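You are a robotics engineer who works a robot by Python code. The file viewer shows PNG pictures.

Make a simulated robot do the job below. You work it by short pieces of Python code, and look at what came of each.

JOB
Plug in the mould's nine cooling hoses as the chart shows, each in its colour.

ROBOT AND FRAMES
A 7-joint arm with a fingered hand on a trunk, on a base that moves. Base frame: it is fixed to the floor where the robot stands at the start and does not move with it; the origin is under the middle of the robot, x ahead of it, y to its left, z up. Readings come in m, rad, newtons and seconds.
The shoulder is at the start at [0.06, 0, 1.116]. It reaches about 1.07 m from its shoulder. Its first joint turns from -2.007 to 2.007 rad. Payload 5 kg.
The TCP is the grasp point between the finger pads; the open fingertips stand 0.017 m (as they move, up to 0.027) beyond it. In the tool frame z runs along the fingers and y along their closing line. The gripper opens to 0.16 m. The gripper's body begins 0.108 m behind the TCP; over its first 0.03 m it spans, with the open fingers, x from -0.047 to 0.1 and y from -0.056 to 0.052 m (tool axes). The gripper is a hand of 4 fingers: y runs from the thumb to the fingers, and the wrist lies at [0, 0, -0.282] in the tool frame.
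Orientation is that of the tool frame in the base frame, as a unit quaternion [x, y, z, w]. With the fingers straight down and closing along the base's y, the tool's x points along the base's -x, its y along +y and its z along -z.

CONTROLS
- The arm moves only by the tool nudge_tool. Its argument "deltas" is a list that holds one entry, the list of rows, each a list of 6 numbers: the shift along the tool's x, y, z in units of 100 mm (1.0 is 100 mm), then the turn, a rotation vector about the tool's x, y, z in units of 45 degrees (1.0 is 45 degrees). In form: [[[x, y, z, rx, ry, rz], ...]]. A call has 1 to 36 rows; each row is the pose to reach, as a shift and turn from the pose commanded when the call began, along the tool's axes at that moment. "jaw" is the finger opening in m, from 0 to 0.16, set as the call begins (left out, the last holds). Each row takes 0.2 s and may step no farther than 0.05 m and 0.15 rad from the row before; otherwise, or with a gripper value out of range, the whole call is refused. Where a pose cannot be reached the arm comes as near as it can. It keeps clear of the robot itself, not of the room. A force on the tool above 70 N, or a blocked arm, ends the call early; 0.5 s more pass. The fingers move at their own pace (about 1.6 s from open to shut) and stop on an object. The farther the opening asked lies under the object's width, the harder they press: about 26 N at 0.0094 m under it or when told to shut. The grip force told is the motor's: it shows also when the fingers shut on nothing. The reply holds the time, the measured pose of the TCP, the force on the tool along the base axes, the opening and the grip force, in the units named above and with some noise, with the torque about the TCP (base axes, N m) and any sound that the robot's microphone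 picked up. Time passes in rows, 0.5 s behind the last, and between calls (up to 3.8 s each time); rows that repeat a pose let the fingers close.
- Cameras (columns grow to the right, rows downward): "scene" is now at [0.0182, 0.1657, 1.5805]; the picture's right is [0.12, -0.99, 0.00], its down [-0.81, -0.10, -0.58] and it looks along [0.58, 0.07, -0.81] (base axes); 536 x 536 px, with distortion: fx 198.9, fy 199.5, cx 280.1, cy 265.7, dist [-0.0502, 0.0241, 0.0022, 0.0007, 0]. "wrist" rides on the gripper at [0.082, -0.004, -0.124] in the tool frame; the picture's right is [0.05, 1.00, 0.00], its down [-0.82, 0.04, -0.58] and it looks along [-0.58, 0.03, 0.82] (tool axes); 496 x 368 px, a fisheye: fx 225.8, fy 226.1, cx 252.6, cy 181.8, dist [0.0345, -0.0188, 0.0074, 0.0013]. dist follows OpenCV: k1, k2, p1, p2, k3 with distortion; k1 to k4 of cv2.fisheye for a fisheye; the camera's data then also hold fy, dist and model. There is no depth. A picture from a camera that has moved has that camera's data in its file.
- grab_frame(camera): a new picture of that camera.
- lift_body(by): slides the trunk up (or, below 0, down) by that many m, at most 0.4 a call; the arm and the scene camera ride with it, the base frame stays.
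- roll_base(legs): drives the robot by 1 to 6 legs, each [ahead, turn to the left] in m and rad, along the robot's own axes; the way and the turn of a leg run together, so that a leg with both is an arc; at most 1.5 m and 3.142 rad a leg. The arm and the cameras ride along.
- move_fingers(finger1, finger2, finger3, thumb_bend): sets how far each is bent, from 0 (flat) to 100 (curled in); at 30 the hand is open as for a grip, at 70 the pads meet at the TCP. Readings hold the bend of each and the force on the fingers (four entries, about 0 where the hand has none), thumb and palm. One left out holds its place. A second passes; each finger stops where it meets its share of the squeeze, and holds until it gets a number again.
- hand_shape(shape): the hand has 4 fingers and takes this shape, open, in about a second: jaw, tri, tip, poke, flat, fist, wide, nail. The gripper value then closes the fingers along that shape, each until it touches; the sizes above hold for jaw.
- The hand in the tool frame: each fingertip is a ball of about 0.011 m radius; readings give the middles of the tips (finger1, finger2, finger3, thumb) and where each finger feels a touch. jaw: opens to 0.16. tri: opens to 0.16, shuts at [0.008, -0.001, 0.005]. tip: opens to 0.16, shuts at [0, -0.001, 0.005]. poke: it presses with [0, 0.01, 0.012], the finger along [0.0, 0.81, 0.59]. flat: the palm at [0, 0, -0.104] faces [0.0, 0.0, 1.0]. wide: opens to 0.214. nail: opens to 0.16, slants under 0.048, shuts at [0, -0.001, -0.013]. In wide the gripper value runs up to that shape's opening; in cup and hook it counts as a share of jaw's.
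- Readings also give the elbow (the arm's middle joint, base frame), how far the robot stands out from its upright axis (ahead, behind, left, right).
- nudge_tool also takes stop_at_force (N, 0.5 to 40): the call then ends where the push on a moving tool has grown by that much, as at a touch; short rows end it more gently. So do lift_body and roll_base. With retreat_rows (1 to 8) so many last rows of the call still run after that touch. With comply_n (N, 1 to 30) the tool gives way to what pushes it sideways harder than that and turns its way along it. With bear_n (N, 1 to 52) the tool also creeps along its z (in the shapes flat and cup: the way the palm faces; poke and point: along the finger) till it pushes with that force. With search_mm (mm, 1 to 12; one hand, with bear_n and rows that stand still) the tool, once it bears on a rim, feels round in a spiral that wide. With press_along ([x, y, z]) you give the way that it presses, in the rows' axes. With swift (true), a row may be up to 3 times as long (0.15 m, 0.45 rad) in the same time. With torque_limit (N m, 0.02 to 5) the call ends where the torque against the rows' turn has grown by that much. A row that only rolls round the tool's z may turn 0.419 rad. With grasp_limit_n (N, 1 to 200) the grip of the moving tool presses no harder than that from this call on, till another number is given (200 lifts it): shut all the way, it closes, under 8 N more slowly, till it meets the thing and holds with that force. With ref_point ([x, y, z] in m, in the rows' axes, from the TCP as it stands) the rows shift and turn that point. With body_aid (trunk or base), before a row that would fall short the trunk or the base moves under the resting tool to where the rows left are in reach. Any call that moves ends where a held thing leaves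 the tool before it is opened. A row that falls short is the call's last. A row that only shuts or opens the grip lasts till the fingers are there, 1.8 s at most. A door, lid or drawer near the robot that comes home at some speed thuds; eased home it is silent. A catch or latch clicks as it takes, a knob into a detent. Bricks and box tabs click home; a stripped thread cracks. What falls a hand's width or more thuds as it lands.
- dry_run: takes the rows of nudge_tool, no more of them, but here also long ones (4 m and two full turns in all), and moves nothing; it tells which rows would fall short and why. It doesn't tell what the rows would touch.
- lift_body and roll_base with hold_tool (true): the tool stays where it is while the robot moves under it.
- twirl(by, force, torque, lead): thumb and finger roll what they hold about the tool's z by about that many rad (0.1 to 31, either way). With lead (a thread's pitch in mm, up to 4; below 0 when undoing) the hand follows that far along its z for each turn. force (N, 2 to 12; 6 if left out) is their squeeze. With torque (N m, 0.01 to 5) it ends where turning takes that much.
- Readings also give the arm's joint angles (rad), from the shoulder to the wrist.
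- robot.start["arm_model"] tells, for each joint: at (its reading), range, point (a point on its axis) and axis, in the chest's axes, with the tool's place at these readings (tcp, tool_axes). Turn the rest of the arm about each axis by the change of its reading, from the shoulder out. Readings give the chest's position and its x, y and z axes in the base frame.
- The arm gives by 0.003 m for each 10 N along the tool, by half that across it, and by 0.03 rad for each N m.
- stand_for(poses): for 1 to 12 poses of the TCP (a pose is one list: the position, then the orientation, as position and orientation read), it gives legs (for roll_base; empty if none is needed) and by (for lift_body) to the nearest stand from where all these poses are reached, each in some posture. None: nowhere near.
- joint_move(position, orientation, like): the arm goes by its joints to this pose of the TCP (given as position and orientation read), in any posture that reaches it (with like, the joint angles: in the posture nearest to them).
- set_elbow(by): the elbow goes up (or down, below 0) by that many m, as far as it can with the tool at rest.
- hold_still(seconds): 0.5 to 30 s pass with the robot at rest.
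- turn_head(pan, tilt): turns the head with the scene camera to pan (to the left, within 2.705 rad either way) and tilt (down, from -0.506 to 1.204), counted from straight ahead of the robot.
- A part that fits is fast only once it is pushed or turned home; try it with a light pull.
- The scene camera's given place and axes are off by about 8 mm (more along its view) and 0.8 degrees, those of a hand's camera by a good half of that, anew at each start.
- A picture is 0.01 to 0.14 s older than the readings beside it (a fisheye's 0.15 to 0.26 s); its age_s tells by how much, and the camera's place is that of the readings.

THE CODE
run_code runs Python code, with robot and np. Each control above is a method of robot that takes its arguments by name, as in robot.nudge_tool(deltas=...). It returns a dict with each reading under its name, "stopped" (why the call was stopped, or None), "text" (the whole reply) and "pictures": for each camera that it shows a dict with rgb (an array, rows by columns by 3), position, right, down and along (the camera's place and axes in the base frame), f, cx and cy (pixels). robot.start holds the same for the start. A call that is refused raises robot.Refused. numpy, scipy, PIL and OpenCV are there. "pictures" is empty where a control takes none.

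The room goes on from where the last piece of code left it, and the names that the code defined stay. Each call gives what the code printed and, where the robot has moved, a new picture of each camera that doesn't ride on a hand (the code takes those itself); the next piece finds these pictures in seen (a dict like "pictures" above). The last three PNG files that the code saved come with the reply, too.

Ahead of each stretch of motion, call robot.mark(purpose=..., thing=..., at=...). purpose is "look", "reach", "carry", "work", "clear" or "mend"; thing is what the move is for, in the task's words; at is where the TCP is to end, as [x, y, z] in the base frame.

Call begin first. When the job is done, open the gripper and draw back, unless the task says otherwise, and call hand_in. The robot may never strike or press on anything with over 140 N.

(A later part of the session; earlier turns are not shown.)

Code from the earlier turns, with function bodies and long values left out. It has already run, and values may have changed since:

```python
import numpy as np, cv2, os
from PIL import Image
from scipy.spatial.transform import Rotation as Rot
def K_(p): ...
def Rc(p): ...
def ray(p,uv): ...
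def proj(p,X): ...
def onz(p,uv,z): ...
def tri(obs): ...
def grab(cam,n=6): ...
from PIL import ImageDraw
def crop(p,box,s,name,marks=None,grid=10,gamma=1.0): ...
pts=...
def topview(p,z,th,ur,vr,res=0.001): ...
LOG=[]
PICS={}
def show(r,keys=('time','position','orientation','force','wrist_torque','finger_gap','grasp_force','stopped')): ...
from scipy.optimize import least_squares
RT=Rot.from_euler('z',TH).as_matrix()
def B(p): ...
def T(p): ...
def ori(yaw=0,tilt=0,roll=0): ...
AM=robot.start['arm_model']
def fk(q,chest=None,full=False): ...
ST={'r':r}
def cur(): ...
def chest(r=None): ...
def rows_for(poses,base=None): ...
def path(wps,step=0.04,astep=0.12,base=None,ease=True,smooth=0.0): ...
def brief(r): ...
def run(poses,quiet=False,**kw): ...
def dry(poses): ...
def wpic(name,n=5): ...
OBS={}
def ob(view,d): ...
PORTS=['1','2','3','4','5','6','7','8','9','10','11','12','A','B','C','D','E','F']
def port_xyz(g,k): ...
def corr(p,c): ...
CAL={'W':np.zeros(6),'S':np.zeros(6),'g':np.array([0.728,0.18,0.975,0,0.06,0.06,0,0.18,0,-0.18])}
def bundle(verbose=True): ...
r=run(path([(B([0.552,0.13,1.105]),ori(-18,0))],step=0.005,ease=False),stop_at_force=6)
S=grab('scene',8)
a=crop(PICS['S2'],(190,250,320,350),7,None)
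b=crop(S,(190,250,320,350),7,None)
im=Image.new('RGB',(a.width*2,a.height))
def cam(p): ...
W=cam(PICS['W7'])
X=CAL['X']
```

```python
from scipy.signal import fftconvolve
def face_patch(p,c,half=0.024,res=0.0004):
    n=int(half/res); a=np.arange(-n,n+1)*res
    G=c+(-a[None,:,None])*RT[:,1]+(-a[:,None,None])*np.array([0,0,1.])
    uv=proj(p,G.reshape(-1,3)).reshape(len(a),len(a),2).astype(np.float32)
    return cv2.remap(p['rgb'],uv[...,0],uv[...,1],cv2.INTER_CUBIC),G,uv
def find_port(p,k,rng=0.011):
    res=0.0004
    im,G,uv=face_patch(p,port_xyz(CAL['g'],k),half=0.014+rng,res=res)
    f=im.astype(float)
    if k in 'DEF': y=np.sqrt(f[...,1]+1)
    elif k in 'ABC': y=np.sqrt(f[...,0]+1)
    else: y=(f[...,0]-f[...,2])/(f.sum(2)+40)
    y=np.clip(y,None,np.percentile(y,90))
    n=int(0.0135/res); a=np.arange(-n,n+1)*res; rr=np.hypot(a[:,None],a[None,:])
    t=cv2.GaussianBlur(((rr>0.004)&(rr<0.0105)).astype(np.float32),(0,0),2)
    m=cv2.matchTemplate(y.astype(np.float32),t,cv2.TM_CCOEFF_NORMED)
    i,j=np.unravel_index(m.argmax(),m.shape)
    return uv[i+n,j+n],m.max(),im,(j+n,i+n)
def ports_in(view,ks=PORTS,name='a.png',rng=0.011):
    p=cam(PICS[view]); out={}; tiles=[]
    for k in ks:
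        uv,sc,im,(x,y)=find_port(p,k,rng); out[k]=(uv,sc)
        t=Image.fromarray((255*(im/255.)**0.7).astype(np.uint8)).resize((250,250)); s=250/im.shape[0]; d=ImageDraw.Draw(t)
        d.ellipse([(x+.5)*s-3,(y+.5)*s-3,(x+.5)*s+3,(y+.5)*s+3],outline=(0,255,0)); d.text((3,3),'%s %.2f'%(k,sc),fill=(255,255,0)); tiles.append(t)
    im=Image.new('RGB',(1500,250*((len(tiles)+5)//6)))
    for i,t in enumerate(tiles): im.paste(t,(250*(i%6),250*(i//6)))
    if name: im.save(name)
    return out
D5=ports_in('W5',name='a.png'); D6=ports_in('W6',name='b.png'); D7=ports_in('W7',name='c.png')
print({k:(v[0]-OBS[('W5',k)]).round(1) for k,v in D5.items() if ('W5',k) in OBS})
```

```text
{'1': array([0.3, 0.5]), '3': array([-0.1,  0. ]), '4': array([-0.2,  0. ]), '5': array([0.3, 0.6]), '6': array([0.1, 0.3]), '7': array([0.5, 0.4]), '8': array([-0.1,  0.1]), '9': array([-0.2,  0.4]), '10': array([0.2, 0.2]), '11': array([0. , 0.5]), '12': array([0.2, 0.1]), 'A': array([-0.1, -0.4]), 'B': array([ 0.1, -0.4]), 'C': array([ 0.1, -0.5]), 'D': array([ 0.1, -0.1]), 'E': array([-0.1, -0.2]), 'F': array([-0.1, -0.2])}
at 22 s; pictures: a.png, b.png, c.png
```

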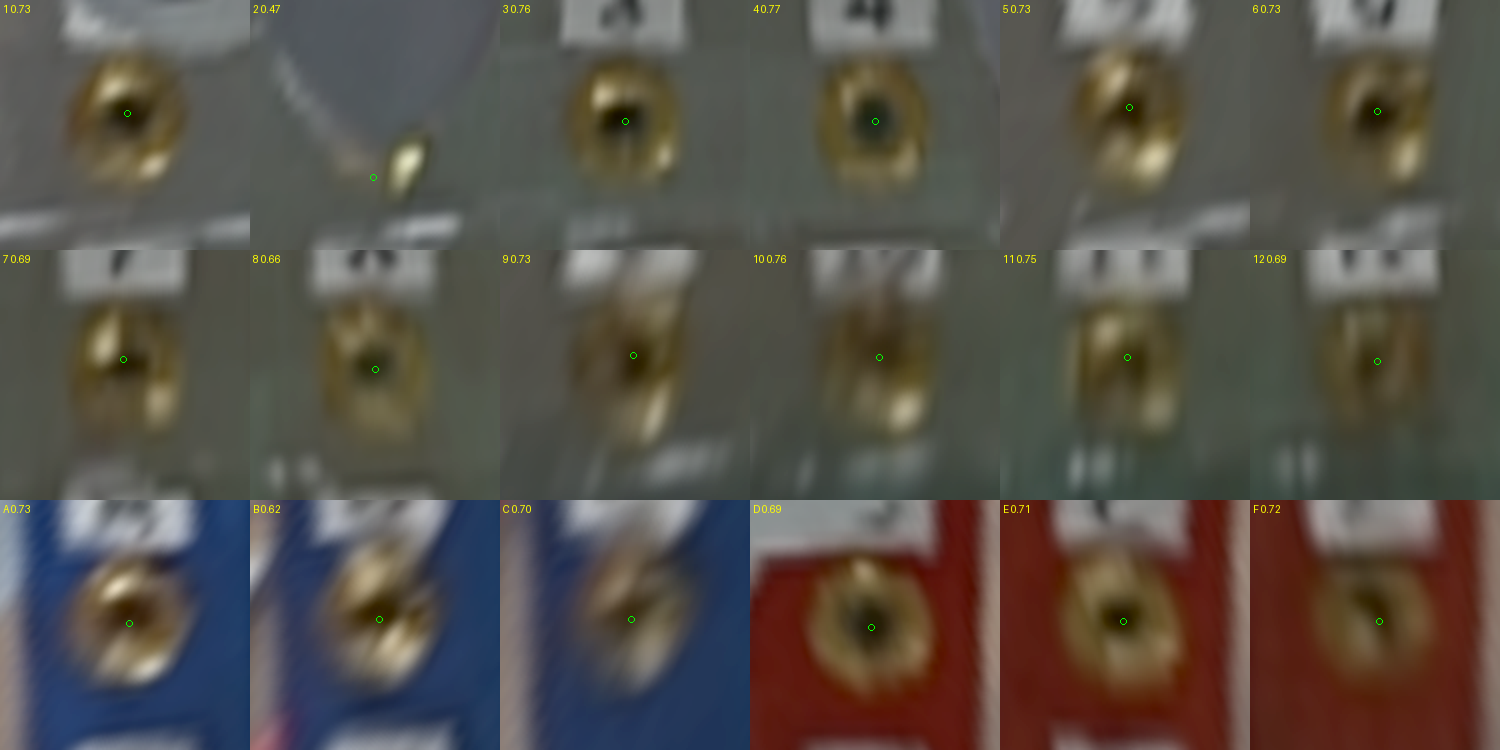

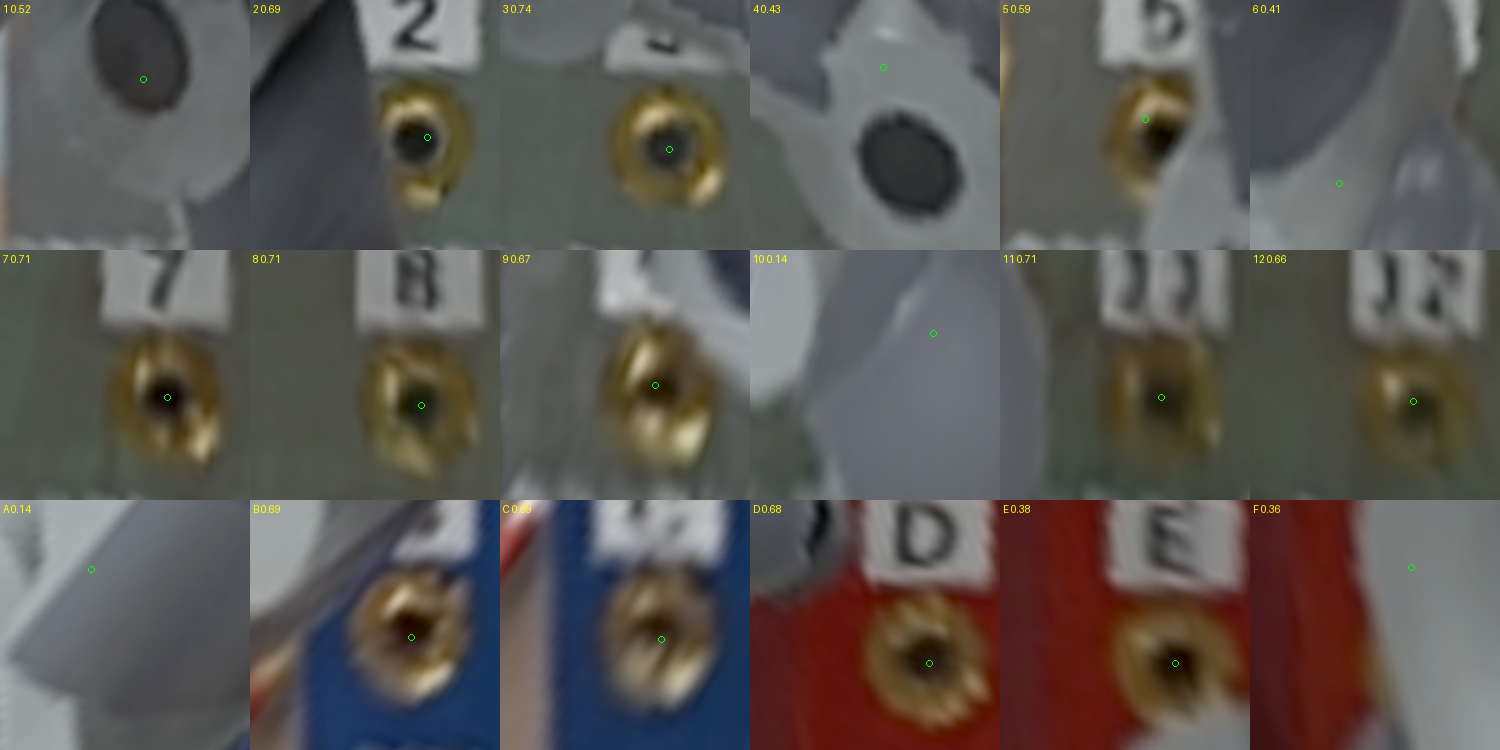

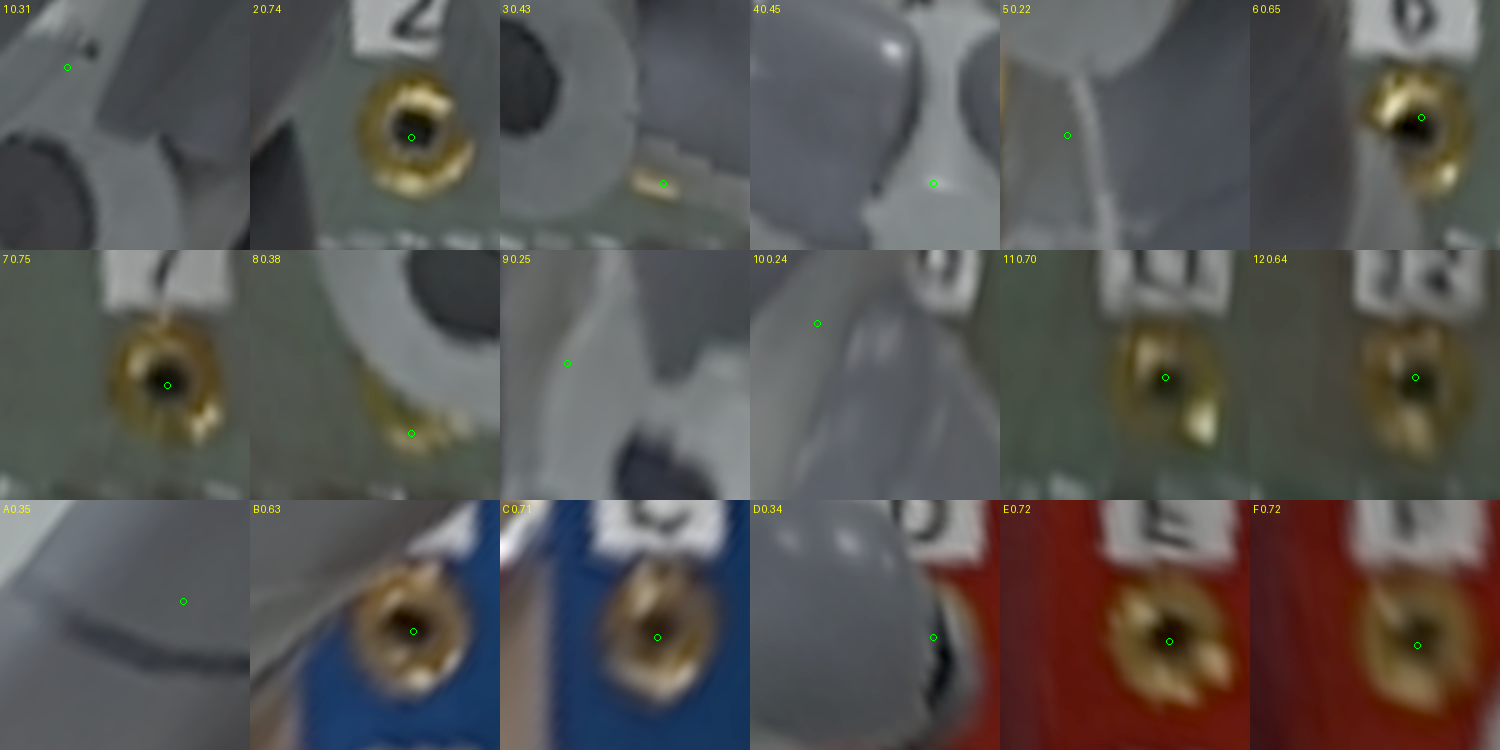

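```python
for v in ['W0','W2','W3','W4','W5','W6','W7']:
    p=PICS[v]; tp,tR=p['tool']; print(v,tR.T@(p['position']-tp),Rot.from_matrix(tR.T@Rc(p)).as_rotvec(),p['age_s'])
for i in range(4):
    g=robot.grab_frame(camera='wrist'); p=g['pictures']['wrist']; print(g['text'],g['taken'],p['position'],p['along'],p['age_s'],np.abs(p['rgb'].astype(float)-PICS['W7']['rgb']).mean())
ob('W6',{k:D6[k][0] for k in ['3','7','8','9','11','12','B','C','D','E']})
ob('W7',{k:D7[k][0] for k in ['2','7','11','12','B','C','E','F']})
bundle(False)
```

```text
W0 [ 0.0832 -0.0043 -0.1253] [-0.4913 -0.4669  1.4667] 0.228
W2 [ 0.0831 -0.0043 -0.1253] [-0.4913 -0.4669  1.4667] 0.201
W3 [ 0.0832 -0.0043 -0.1253] [-0.4913 -0.467   1.4668] 0.212
W4 [ 0.082  -0.0026 -0.1244] [-0.4923 -0.4678  1.4666] 0.201
W5 [ 0.0805 -0.0042 -0.1236] [-0.4894 -0.4678  1.4671] 0.22
W6 [ 0.0818 -0.0027 -0.1243] [-0.4901 -0.4659  1.4667] 0.221
W7 [ 0.082  -0.0033 -0.1234] [-0.4939 -0.4657  1.4673] 0.223
taken  [0.3768 0.3242 1.2291] [ 0.5757  0.0853 -0.8132] 0.223 2.6956065188172045
taken  [0.3768 0.3242 1.2291] [ 0.5757  0.0853 -0.8132] 0.223 3.503075327255727
taken  [0.3768 0.3242 1.2291] [ 0.5757  0.0853 -0.8132] 0.223 1.6262418186068257
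taken  [0.3768 0.3242 1.2291] [ 0.5757  0.0853 -0.8132] 0.223 1.7806729195885929
W [ 0.0023 -0.0037 -0.0049 -0.003  -0.0011  0.0076] sd [0.0021 0.0027 0.0031 0.0024 0.0016 0.0017]
S [-0.0086  0.0102 -0.0025  0.0008  0.0159 -0.0072]
g [ 0.7247  0.1795  0.9742 -0.0008  0.0602  0.0601  0.0001  0.1842 -0.0007 -0.1855] sd [0.0024 0.0021 0.0036 0.0033 0.0002 0.0003 0.0007 0.0006 0.0006 0.0005]
S0 rms 0.17 [ 0.     -0.     -0.      0.0002  0.0002  0.0004] {}
S1 rms 0.25 [-0.0001  0.0001  0.     -0.0002  0.0001 -0.0005] {'b3b': array([1.2, 0. ])}
W0 rms 0.21 [-0.0002  0.0002  0.0002 -0.0018 -0.0014  0.0002] {}
W2 rms 0.26 [-0.0001  0.      0.     -0.0018 -0.0012  0.0006] {'chartTR': array([ 0.2, -1.1])}
W4 rms 0.31 [ 0.0005 -0.0003  0.      0.0017 -0.0004  0.002 ] {'C': array([0.1, 1.2])}
W5 rms 0.21 [-0.0035 -0.0006  0.0001  0.0026  0.001   0.0003] {}
W6 rms 0.31 [ 0.0008  0.0006 -0.0006 -0.0012  0.0008 -0.0039] {}
W7 rms 0.28 [ 0.0005 -0.0001 -0.      0.0005  0.0011  0.    ] {}
at 22 s; pictures: none, as the robot has not moved
```

```python
SIG={'W4':5,'W5':10,'W6':5,'W7':1.5}
def bundle(verbose=True):
    names=sorted({k for v,k in OBS if k not in PORTS and sum(1 for vv,kk in OBS if kk==k)>1})
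    views=sorted({v for v,k in OBS})
    X0=[tri([(cam(PICS[v]),OBS[(v,kk)]) for v,kk in OBS if kk==k])[0] for k in names]
    x0=np.r_[CAL['W'],CAL['S'],CAL['g'],np.zeros(6*len(views)),np.ravel(X0)]
    nv=len(views); sg=np.array([SIG.get(v,1) for v in views])[:,None]
    byv={v:[k for vv,k in OBS if vv==v and (k in PORTS or k in names)] for v in views}
    def res(x,det=False):
        cw,cs,g=x[:6],x[6:12],x[12:22]; dv=x[22:22+6*nv].reshape(-1,6); X=dict(zip(names,x[22+6*nv:].reshape(-1,3)))
        out=[];D={}
        for i,v in enumerate(views):
            p=corr(PICS[v],(cw if v[0]=='W' else cs)+dv[i])
            ks=byv[v]
            e=proj(p,np.array([port_xyz(g,k) if k in PORTS else X[k] for k in ks]))-np.array([OBS[(v,k)] for k in ks])
            out.append(e.ravel()/0.4); D[v]=dict(zip(ks,e))
        out+= [cw[:3]/0.003,cw[3:]/0.006,cs[:3]/0.006,cs[3:]/0.01,(dv[:,:3]/sg).ravel()/0.0006,(dv[:,3:]/np.sqrt(sg)).ravel()/0.002]
        if 'extra' in CAL: out.append(CAL['extra'](cw,g))
        return (D,X,dv) if det else np.concatenate(out)
    s=least_squares(res,x0,loss='soft_l1',f_scale=2,x_scale=0.01)
    CAL['W'],CAL['S'],CAL['g']=s.x[:6],s.x[6:12],s.x[12:22]
    D,X,dv=res(s.x,True); CAL['X']=X; CAL['dv']=dict(zip(views,dv))
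    C=np.linalg.inv(s.jac.T@s.jac); sd=np.sqrt(np.diag(C))
    print('W',CAL['W'],'sd',sd[:6]); print('S',CAL['S']); print('g',CAL['g'],'sd',sd[12:22])
    for i,v in enumerate(views):
        e=np.array(list(D[v].values())); print(v,'rms %.2f'%np.sqrt((e**2).mean()),dv[i],{k:x.round(1) for k,x in D[v].items() if abs(x).max()>1.0})
    if verbose:
        for k in names: print(k,T(X[k]))
bundle(True)
# hand camera in the tool frame
def handcam(c=None):
    p=PICS['W7']; q=dict(p); R=Rot.from_rotvec([-0.4913,-0.4669,1.4667]).as_matrix()
    q['position']=np.array([0.082,-0.004,-0.124]); q['right'],q['down'],q['along']=R.T
    return corr(q,CAL['W'] if c is None else c)
H=handcam(); H['rgb']=PICS['W3']['rgb']
crop(H,(80,120,420,300),4.5,'a.png',marks=proj(H,np.array(ST['r']['fingertips'])))
for nm,uv,x in [('f3 DIP',(247.5,232.5),-0.017),('f3 PIP',(319,246),-0.017),('f2 DIP',(344.5,169.5),0.013),('f2 PIP',(387,213.5),0.013),('th DIP',(175.3,164.5),0.013),('th PIP',(116.3,202.5),0.014),('f1 DIP',(448,151),0.043),('f1 PIP',(450,177),0.043)]:
    d=ray(H,uv); print(nm,H['position']+d*(x-H['position'][0])/d[0])
```

```text
W [-0.0004  0.0003 -0.0008 -0.0031 -0.0023  0.0081] sd [0.0026 0.0027 0.0027 0.0029 0.0023 0.0026]
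S [-0.0034  0.0039  0.0012 -0.0019  0.0134 -0.006 ]
g [ 0.7293  0.1748  0.9731 -0.0013  0.0603  0.0603 -0.0001  0.1847 -0.0006 -0.1856] sd [0.0032 0.003  0.0032 0.004  0.0002 0.0003 0.0007 0.0008 0.0006 0.0006]
S0 rms 0.17 [ 0.     -0.     -0.0001 -0.0001  0.0001  0.0004] {}
S1 rms 0.24 [-0.      0.0001  0.0001  0.0001  0.0004 -0.0006] {'b3b': array([1.1, 0. ])}
W0 rms 0.19 [-0.      0.0001  0.0002 -0.0009 -0.0012  0.0006] {}
W2 rms 0.22 [-0.      0.     -0.0001 -0.0018 -0.0006  0.0005] {}
W4 rms 0.27 [-0.0013 -0.0008  0.0002  0.0046  0.0011  0.0026] {'C': array([0.2, 1.1])}
W5 rms 0.19 [-0.0086 -0.0013 -0.0002  0.005   0.0082  0.002 ] {}
W6 rms 0.22 [ 0.0012  0.0013 -0.0018  0.0006 -0.0014 -0.0066] {}
W7 rms 0.28 [ 0.0003 -0.0001 -0.0003  0.0011  0.0012 -0.    ] {}
b1a [ 0.5121 -0.317   0.8608]
b1b [ 0.552  -0.3354  0.8604]
b2a [ 0.7095 -0.4331  0.8587]
b2b [ 0.7538 -0.4325  0.8582]
b3a [ 0.6538 -0.1467  0.8597]
b3b [ 0.7103 -0.1659  0.858 ]
bluTFL [0.7319 0.3831 1.0972]
bluTFR [0.7288 0.3334 1.0997]
chartBL [0.401  0.3435 0.8674]
chartBR [ 0.3663 -0.0747  0.855 ]
chartTL [0.5572 0.33   1.1154]
chartTR [ 0.5177 -0.0887  1.1154]
footL [0.5981 0.3281 0.8498]
footR [ 0.5591 -0.0926  0.8499]
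k1a [ 0.4182 -0.5538  0.859 ]
k1b [ 0.421  -0.5097  0.8585]
k2a [ 0.8216 -0.313   0.8609]
k2b [ 0.8693 -0.299   0.8586]
k3a [0.4702 0.4525 0.8687]
k3b [0.4665 0.4115 0.8627]
r1a [ 0.419  -0.2481  0.8594]
r1b [ 0.4636 -0.2458  0.8598]
r2a [ 0.6146 -0.4462  0.8604]
r2b [ 0.6501 -0.4463  0.8578]
r3a [0.7985 0.4887 0.8601]
r3b [0.7902 0.4425 0.8644]
redTFL [0.7306 0.0144 1.0955]
redTFR [ 0.731  -0.0344  1.0962]
rfootL [0.7162 0.0191 0.8517]
rfootR [ 0.7182 -0.042   0.8494]
ring [0.81   0.1749 1.1192]
tabBL [0.9156 0.5699 0.8509]
tabBR [ 0.9181 -0.6307  0.8419]
tabFL [0.3203 0.5709 0.8553]
tabFR [ 0.3179 -0.6244  0.8451]
topBR [0.8969 0.0267 1.1102]
topFL [0.7214 0.3219 1.1066]
topFR [0.7217 0.0285 1.108 ]
f3 DIP [-0.017  -0.0028 -0.0364]
f3 PIP [-0.017   0.0381 -0.0464]
f2 DIP [ 0.013   0.0567 -0.0109]
f2 PIP [ 0.013   0.0675 -0.0514]
th DIP [ 0.013  -0.0475 -0.0124]
th PIP [ 0.014  -0.0684 -0.0505]
f1 DIP [ 0.043   0.1153 -0.0309]
f1 PIP [ 0.043   0.0873 -0.0607]
at 22 s; pictures: a.png
```

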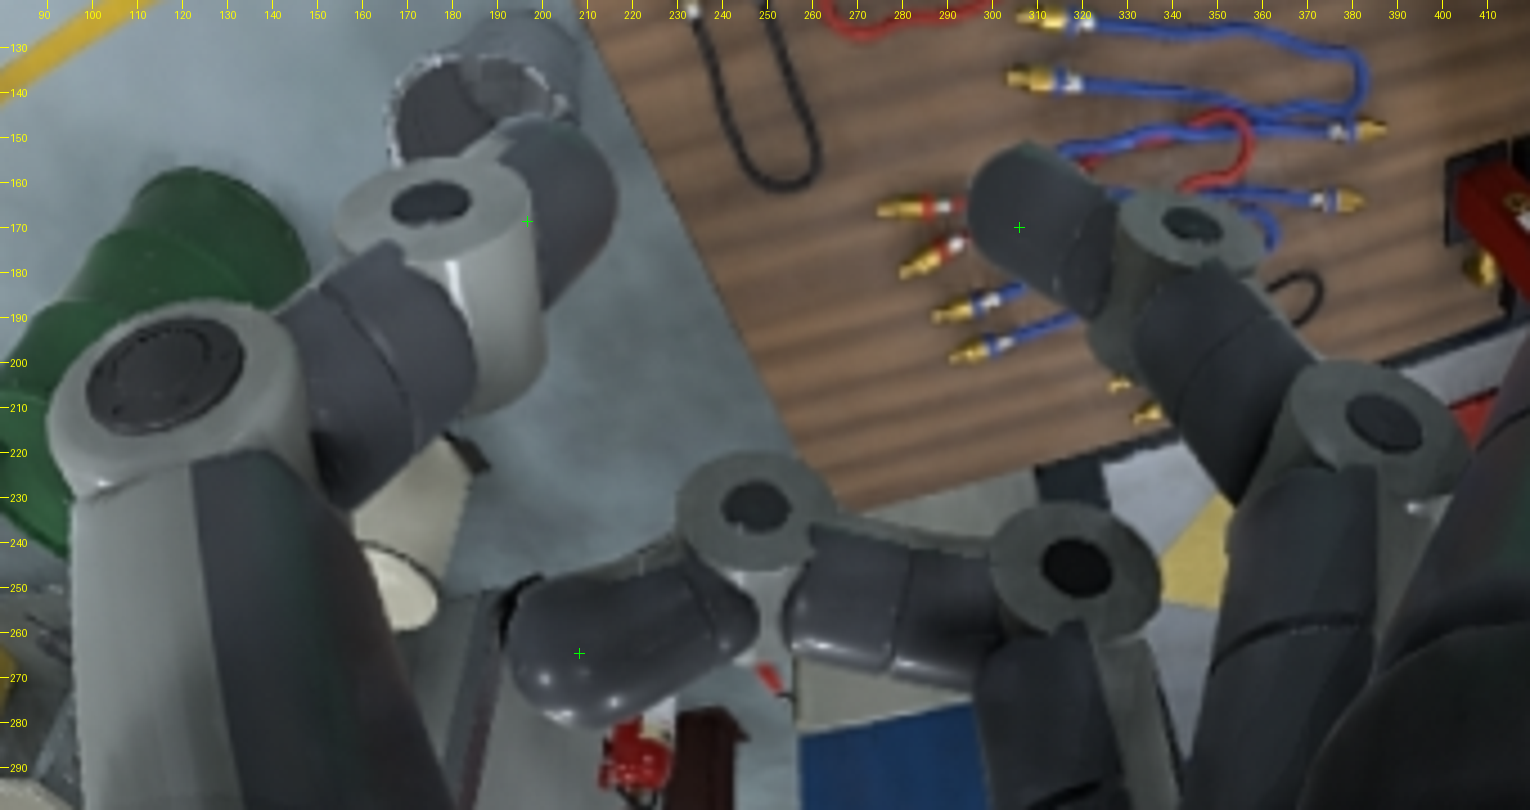

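```python
CH0={k:T(CAL['X'][k]) for k in ['chartTL','chartTR','chartBL','chartBR','footL','footR']}
W=cam(PICS['W7'])
a=T(onz(W,(21.7,189.3),1.1145)); b=T(onz(W,(491,127.3),1.1145)); print(a,b,np.linalg.norm(a-b))
mid=(a+b)/2; cyaw=np.degrees(np.arctan2(-(b-a)[0],(b-a)[1])); print(mid,cyaw)
mid0=(CH0['chartTL']+CH0['chartTR'])/2; d=CH0['chartTL']-CH0['chartTR']; cyaw0=np.degrees(np.arctan2(-d[0],d[1])); print(mid0,cyaw0)
W5=corr(PICS['W5'],CAL['W']+CAL['dv']['W5'])
print('ring',T(onz(W5,(320.5,226),1.119)),T(onz(W5,(288,209.5),1.119)),T(onz(W5,(288,230.5),1.119)))
Rg=ori(-90+cyaw,0,-30); print(T(Rg.T))
pg=B(mid)+Rg[:,2]*0.013+Rg[:,1]*0.001
print(T(pg))
pre=pg-Rg[:,2]*0.05
wp=[(B([0.585,0.13,1.15]),ori(-25,0,0)),(pre+[0,0,0.01],ori(-75,0,-22)),(pre,Rg)]
seq=path(wp,smooth=3)
for sgn,last in [(-1,-270),(1,90)]:
    s=[(pre,Rg),(pg,Rg),(pg+[0,0,0.31],Rg)]
    for y in np.linspace(-90+cyaw,last,6)[1:]: s.append((B([0.6,0.15,1.42]),ori(y,0,-30)))
    s.append((B([0.768,0.175,1.385]),ori(last,0,-30)))
    s.append((B([0.6,0.1,1.45]),ori(last,0,-30)))
    s.append((B([0.46,-0.25,1.0]),ori(last,45,0)))
    s.append((B([0.46,-0.23,0.865]),ori(last,45,0)))
    print(last,dry(wp[:2]+s)['text'])
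```

```text
[ 0.5014 -0.0905  1.1145] [0.5531 0.3294 1.1145] 0.4230817903027762
[0.5273 0.1194 1.1145] -7.016346247877085
[0.5375 0.1206 1.1154] -5.381812689056566
ring [0.7985 0.2235 1.119 ] [0.7611 0.167  1.119 ] [0.8103 0.1751 1.119 ]
[[ 0.1222  0.9925  0.    ]
 [ 0.8595 -0.1058 -0.5   ]
 [-0.4963  0.0611 -0.866 ]]
[0.5217 0.1201 1.1027]
-270 would fall short: row 8, 9, 13, 14 (row 8: joint 7 at its end (1 is at the shoulder); short by 0.001 m and 0.733 rad; another posture of the arm reaches the last pose; with body_aid the robot looks for a place from which the rows are in reach)
fingertips at the last pose, as now bent (base frame): [[0.41, -0.111, 0.856], [0.478, -0.042, 0.862], [0.542, -0.036, 0.924], [0.548, -0.014, 0.863]]
90 would fall short: row 6, 7, 13, 14 (row 6: joint 6 at its end (1 is at the shoulder); short by 0.043 m and 0.332 rad; another posture of the arm reaches the last pose; with body_aid the robot looks for a place from which the rows are in reach)
fingertips at the last pose, as now bent (base frame): [[0.41, -0.111, 0.856], [0.478, -0.042, 0.862], [0.542, -0.036, 0.924], [0.548, -0.014, 0.863]]
at 22 s; pictures: scene
```

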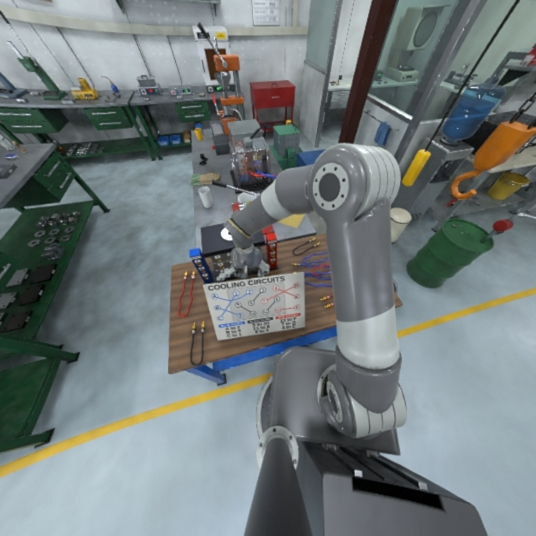

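```python
QL=np.array(AM['range']); AX=np.array(AM['axis']); AX=AX/np.linalg.norm(AX,axis=1,keepdims=True); PT=np.array(AM['point']); Q0=np.array(AM['at'])
TCP0=np.array(AM['tcp']); RT0=Rot.from_matrix(np.array(AM['tool_axes']).T).as_matrix()
def rodr(a,t):
    K=np.array([[0,-a[2],a[1]],[a[2],0,-a[0]],[-a[1],a[0],0]]); return np.eye(3)+np.sin(t)*K+(1-np.cos(t))*K@K
def fkj(q,ch):
    R=ch[1].copy(); t=ch[0].copy(); P_=[];A_=[]
    for i in range(7):
        P_.append(R@PT[i]+t); A_.append(R@AX[i]); Ri=rodr(AX[i],q[i]-Q0[i]); t=t+R@(PT[i]-Ri@PT[i]); R=R@Ri
    p=R@TCP0+t; P_=np.array(P_);A_=np.array(A_)
    return p,R@RT0,np.vstack([np.cross(A_,p-P_).T,A_.T]),P_
def ik(p,R,q,ch,it=40):
    q=np.array(q,float)
    for k in range(it):
        p0,R0,J,P_=fkj(q,ch); e=np.r_[p-p0,0.3*Rot.from_matrix(R@R0.T).as_rotvec()]; J=J.copy(); J[3:]*=0.3
        if np.linalg.norm(e)<2e-4: break
        m=np.minimum(q-QL[:,0],QL[:,1]-q); w=np.clip(m/0.35,0.02,1)
        for _ in range(2):
            Wm=np.diag(w); dq=Wm@J.T@np.linalg.solve(J@Wm@J.T+1e-4*np.eye(6),e)
            inward=np.sign(QL.mean(1)-q)==np.sign(dq); w=np.where(inward,1,w)
        s=min(1,0.25/max(abs(dq).max(),1e-9)); q=np.clip(q+s*dq,QL[:,0],QL[:,1])
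    return q,np.linalg.norm(e[:3]),np.linalg.norm(e[3:])/0.3,P_
def track(poses,q=None,ch=None,show=4):
    q=np.array(ST['r']['joint angles']) if q is None else q; ch=ch or chest(); worst=0; out=[]
    for i,(p,R) in enumerate(poses):
        q,ep,er,P_=ik(p,R,q,ch); worst=max(worst,ep+0.3*er); out.append((q,P_))
        if show and (i%show==0 or i==len(poses)-1): print(i,T(p).round(2),q.round(2),'elb',T(P_[3]).round(2),'err %.3f %.2f'%(ep,er))
    return q,worst,out
q,_,_=track(seq+[(pg,Rg)],show=5)
for last in [90,-270]:
    y0=-90+cyaw
    s=[(pg+[0,0,0.06],Rg),(B([0.50,0.13,1.36]),ori(y0+(last-y0)*0.1,0,-12)),(B([0.54,0.15,1.45]),ori(y0+(last-y0)*0.35,0,-10)),(B([0.6,0.17,1.45]),ori(y0+(last-y0)*0.7,0,-20)),(B([0.7,0.175,1.42]),ori(last,0,-30)),(B([0.768,0.175,1.385]),ori(last,0,-30))]
    print(last); q2,w,_=track(path(s,base=(pg,Rg),smooth=3),q,show=4); print(w)
    print(dry(wp+[(pg,Rg)]+path(s,base=(pg,Rg),step=0.06,astep=0.2))['text'])
```

```text
0 [0.56 0.13 1.11] [-0.3   0.61  0.49  1.87 -0.64  0.89 -0.85] elb [ 0.31 -0.03  1.65] err 0.000 0.00
5 [0.57 0.12 1.15] [-0.42  0.64  0.38  1.65 -0.64  1.27 -0.6 ] elb [ 0.32 -0.    1.64] err 0.000 0.00
10 [0.55 0.12 1.15] [-0.49  0.74  0.26  1.5  -0.6   1.58 -0.31] elb [0.34 0.01 1.62] err 0.000 0.00
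15 [0.52 0.12 1.1 ] [-0.45  0.83  0.23  1.52 -0.44  1.54 -0.09] elb [0.37 0.   1.59] err 0.000 0.00
90
0 [0.52 0.12 1.11] [-0.45  0.82  0.23  1.52 -0.44  1.56 -0.1 ] elb [0.36 0.   1.59] err 0.000 0.00
4 [0.51 0.12 1.26] [-0.46  0.5   0.28  1.6  -0.53  1.7  -0.23] elb [ 0.27 -0.    1.68] err 0.000 0.00
8 [0.51 0.13 1.38] [-0.47  0.3   0.34  1.55 -0.67  1.84 -0.53] elb [ 0.2  -0.    1.72] err 0.000 0.00
12 [0.53 0.15 1.43] [-0.49  0.33  0.4   1.38 -0.85  2.   -1.01] elb [0.21 0.01 1.71] err 0.000 0.00
16 [0.55 0.15 1.45] [-0.52  0.37  0.45  1.28 -1.01  2.06 -1.44] elb [0.23 0.01 1.7 ] err 0.000 0.00
20 [0.58 0.16 1.45] [-0.54  0.39  0.49  1.27 -1.1   1.98 -1.79] elb [0.23 0.02 1.7 ] err 0.000 0.00
24 [0.61 0.17 1.45] [-0.51  0.38  0.55  1.32 -1.12  1.81 -2.1 ] elb [0.23 0.02 1.7 ] err 0.000 0.00
28 [0.65 0.17 1.43] [-0.39  0.35  0.63  1.44 -1.03  1.44 -2.36] elb [ 0.22 -0.    1.71] err 0.000 0.00
32 [0.7  0.17 1.42] [-0.24  0.38  0.72  1.49 -0.91  1.12 -2.7 ] elb [ 0.23 -0.03  1.7 ] err 0.000 0.00
35 [0.77 0.17 1.39] [-0.3   0.56  0.68  1.32 -0.98  1.11 -2.75] elb [ 0.29 -0.02  1.67] err 0.000 0.00
0.00011055771232271108
every row is in reach
fingertips at the last pose, as now bent (base frame): [[0.542, 0.388, 1.337], [0.612, 0.45, 1.362], [0.623, 0.487, 1.444], [0.671, 0.475, 1.402]]
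-270
0 [0.52 0.12 1.11] [-0.45  0.81  0.23  1.52 -0.44  1.57 -0.1 ] elb [0.36 0.   1.59] err 0.000 0.00
4 [0.51 0.13 1.26] [-0.45  0.47  0.23  1.63 -0.42  1.65  0.02] elb [ 0.26 -0.    1.68] err 0.000 0.00
8 [0.51 0.13 1.38] [-0.49  0.24  0.19  1.61 -0.42  1.72  0.32] elb [ 0.18 -0.    1.72] err 0.000 0.00
12 [0.53 0.15 1.44] [-0.53  0.23  0.14  1.48 -0.42  1.8   0.75] elb [ 0.18 -0.    1.72] err 0.000 0.00
16 [0.56 0.16 1.45] [-0.55  0.21  0.09  1.46 -0.31  1.69  1.22] elb [ 0.17 -0.    1.73] err 0.000 0.00
20 [0.59 0.17 1.45] [-0.59  0.19  0.04  1.51 -0.19  1.49  1.72] elb [ 0.16 -0.    1.73] err 0.000 0.00
24 [0.62 0.17 1.44] [-0.66  0.18 -0.    1.56 -0.17  1.24  2.29] elb [0.16 0.   1.73] err 0.000 0.00
28 [0.67 0.17 1.43] [-0.81  0.23 -0.09  1.55 -0.32  1.03  2.96] elb [0.17 0.02 1.72] err 0.000 0.00
32 [0.76 0.17 1.39] [-1.26  0.56 -0.79  1.35  0.08  1.01  2.96] elb [0.23 0.13 1.67] err 0.000 0.00
33 [0.77 0.17 1.39] [-1.23  0.59 -0.78  1.32  0.09  1.02  2.95] elb [0.24 0.13 1.66] err 0.000 0.00
0.00017936778180598496
would fall short: row 17, 18, 19, 20, 21 (row 17: joint 7 at its end (1 is at the shoulder); short by 0.001 m and 0.873 rad; another posture of the arm reaches the last pose; with body_aid the robot looks for a place from which the rows are in reach)
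fingertips at the last pose, as now bent (base frame): [[0.542, 0.388, 1.337], [0.612, 0.45, 1.362], [0.623, 0.487, 1.444], [0.671, 0.475, 1.402]]
at 22 s; pictures: scene
```

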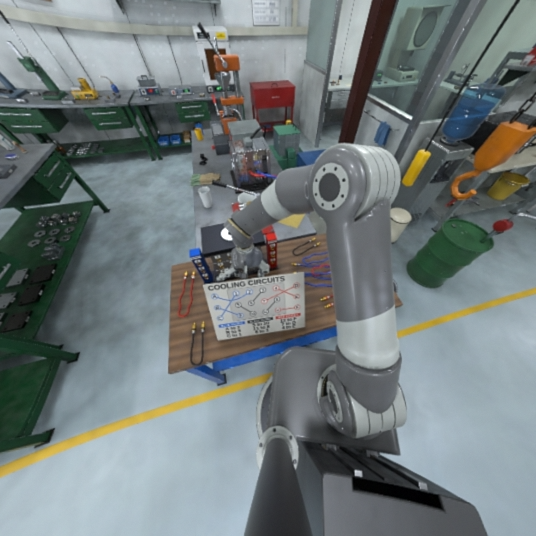

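```python
def hold(seq,n=1): return list(seq)+[seq[-1]]*n
robot.mark(purpose='reach',thing='chart',at=list(pg))
r=run(hold(path(wp+[(pg,Rg)],smooth=2.5)))
W=wpic('W8'); crop(W,(0,0,496,368),3,'a.png',grid=20)
```

```text
t 25.7 uvz [0.5226 0.1204 1.1042] F(uvz) [0.5 0.7 0.4] Tq [0.04 0.02 0.  ] gap 0.154 grip 0.0 stop None
   q [-0.452, 0.827, 0.223, 1.524, -0.433, 1.543, -0.094] elbow [0.365 0.004 1.588] chest z 1.3561
   >> joints allow a turn about the tool's z of: [4.712, -3.316]
at 26 s; pictures: scene, a.png
```

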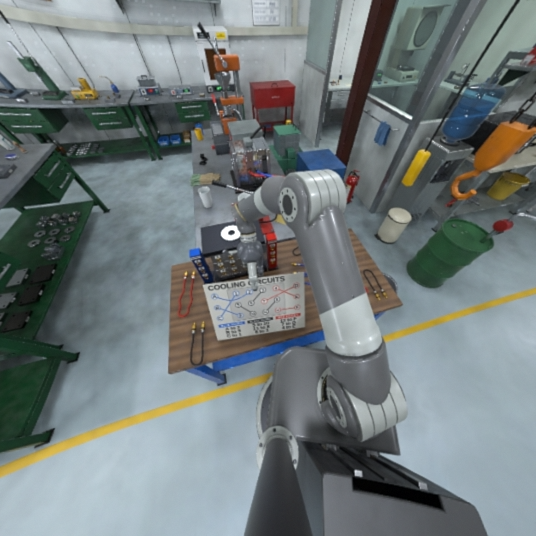

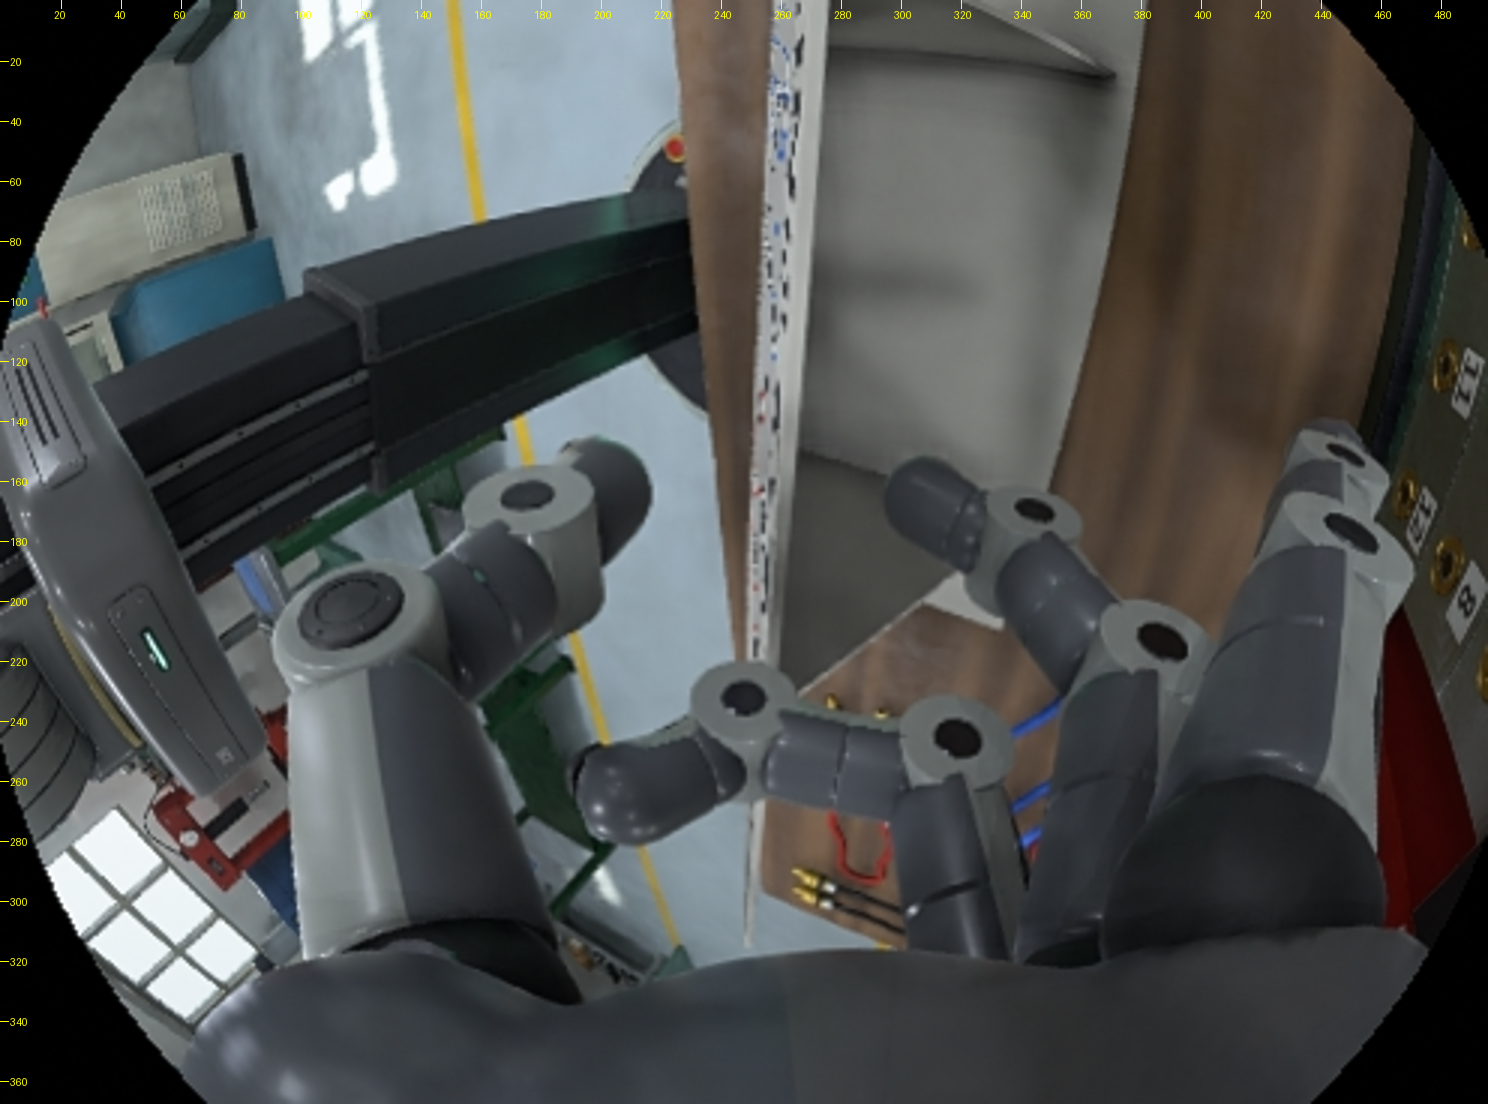

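```python
def fingers(**kw):
    r=robot.move_fingers(**kw); ST['r']=r; LOG.append(r['text']); fshow(r); return r
def fshow(r):
    print('t',r['time'],'bend',r['bend'],'ff',r['finger forces'],'tips',r['fingertips'][1],r['fingertips'][3],'touch',r.get('touch'),'F',T(r.get('mean force') or r['force']).round(1),r['stopped'])
def still(s=0.5):
    r=robot.hold_still(seconds=s); ST['r']=r; LOG.append(r['text']); fshow(r); return r
r=fingers(finger2=78,thumb_bend=78)
if max(r['finger forces'])<3: r=still(1.0)
print(r['text'])
W=wpic('W9'); crop(W,(0,0,496,368),3,'a.png',grid=20)
```

```text
t 26.9 bend [0.0, 70.0, 100.0, 79.0] ff [0.0, 14.0, 0.0, 0.0, 15.2, 0.0] tips [0.0012, 0.015, 0.001] [-0.0002, -0.0047, -0.0004] touch [None, [0.0005, 0.007, 0.0013], None, [-0.0002, 0.0038, 0.0]] F [-0.4 -0.   0.6] None
time: 26.9
position: [0.4336, 0.3145, 1.1043]
orientation: [0.582, 0.77, -0.206, -0.157]
force: [-0.4, -0.8, 0.4]
mean force: [-0.32, -0.16, 0.55]
wrist_torque: [0.0, -0.04, 0.01]
finger_gap: 0.1212
grasp_force: 14.6
shape: fingers
bend: [0.0, 70.0, 100.0, 79.0]
finger forces: [0.0, 14.0, 0.0, 0.0, 15.2, 0.0]
fingertips: [[0.0303, 0.127, -0.0165], [0.0012, 0.015, 0.001], [-0.0295, -0.025, -0.0519], [-0.0002, -0.0047, -0.0004]]
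touch: [-, [0.0005, 0.007, 0.0013], -, [-0.0002, 0.0038, 0.0]]
joint angles: [-0.45, 0.826, 0.223, 1.525, -0.433, 1.541, -0.094]
elbow: [0.3363, 0.1457, 1.5893]
trunk travel left (down, up): [-0.965, 0.025]
robot x, y, heading: [0.0014, 0.0005, -0.001]
stands out: [0.633, 0.302, 0.438, 0.345]
chest position: [-0.0007, -0.0004, 1.3561]
chest axes: [[1.0, 0.0, 0.0], [0.0, 1.0, -0.0001], [0.0, 0.0001, 1.0]]
head pan, tilt: [0.117, 0.953]
at 27 s; pictures: scene, a.png
```

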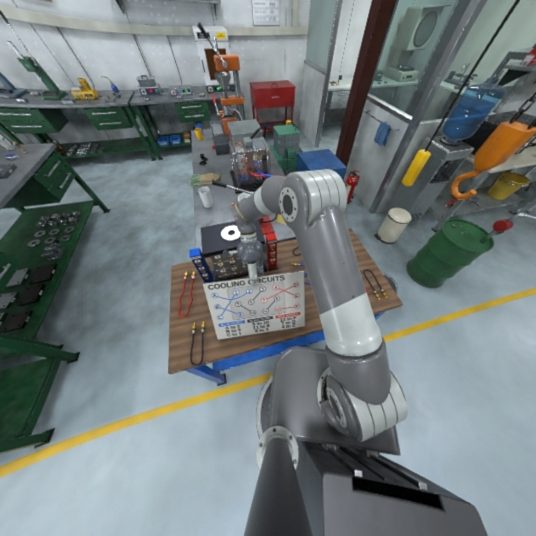

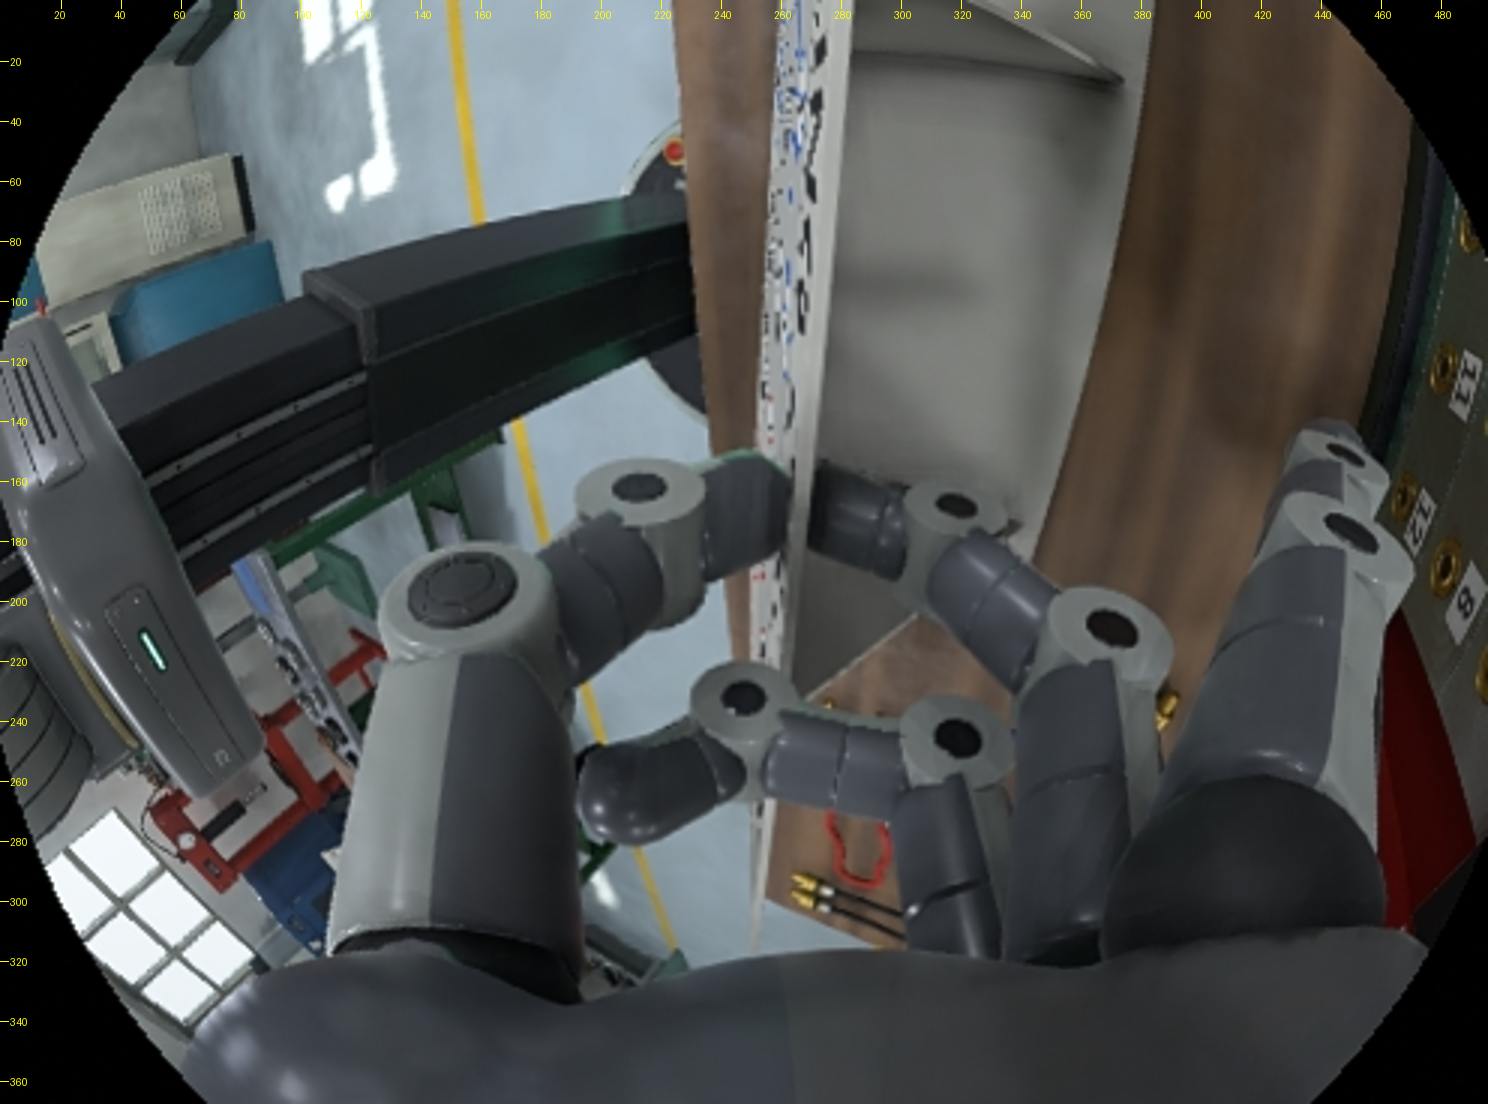

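```python
robot.mark(purpose='carry',thing='chart',at=list(B([0.775,0.175,1.373])))
y0=-90+cyaw
r=run(path([(pg+[0,0,0.05],Rg),(B([0.50,0.125,1.25]),ori(y0+3,0,-24))],step=0.03,smooth=3))
fshow(r)
W=wpic('W10',2); crop(W,(0,0,496,368),2,'a.png',grid=20)
S=grab('scene',4); crop(S,(160,180,360,380),5,'b.png')
```

```text
t 28.8 uvz [0.5009 0.126  1.2513] F(uvz) [-0.1  0.1 -3.7] Tq [-0.01 -0.07  0.03] gap 0.119 grip 15.4 stop None
   q [-0.454, 0.504, 0.255, 1.62, -0.49, 1.705, -0.157] elbow [ 0.275 -0.     1.677] chest z 1.3555
   >> touch: [-, [0.0003, 0.0101, 0.0023], -, [-0.0006, 0.0072, -0.0008]]
   >> joints allow a turn about the tool's z of: [4.712, -3.316]
t 28.8 bend [0.0, 69.0, 100.0, 81.0] ff [0.1, 15.8, 0.0, 0.1, 14.9, 0.0] tips [-0.0002, 0.0169, 0.0012] [0.0001, -0.0038, 0.0001] touch [None, [0.0003, 0.0101, 0.0023], None, [-0.0006, 0.0072, -0.0008]] F [-0.1  0.1 -3.7] None
at 29 s; pictures: scene, a.png, b.png
```

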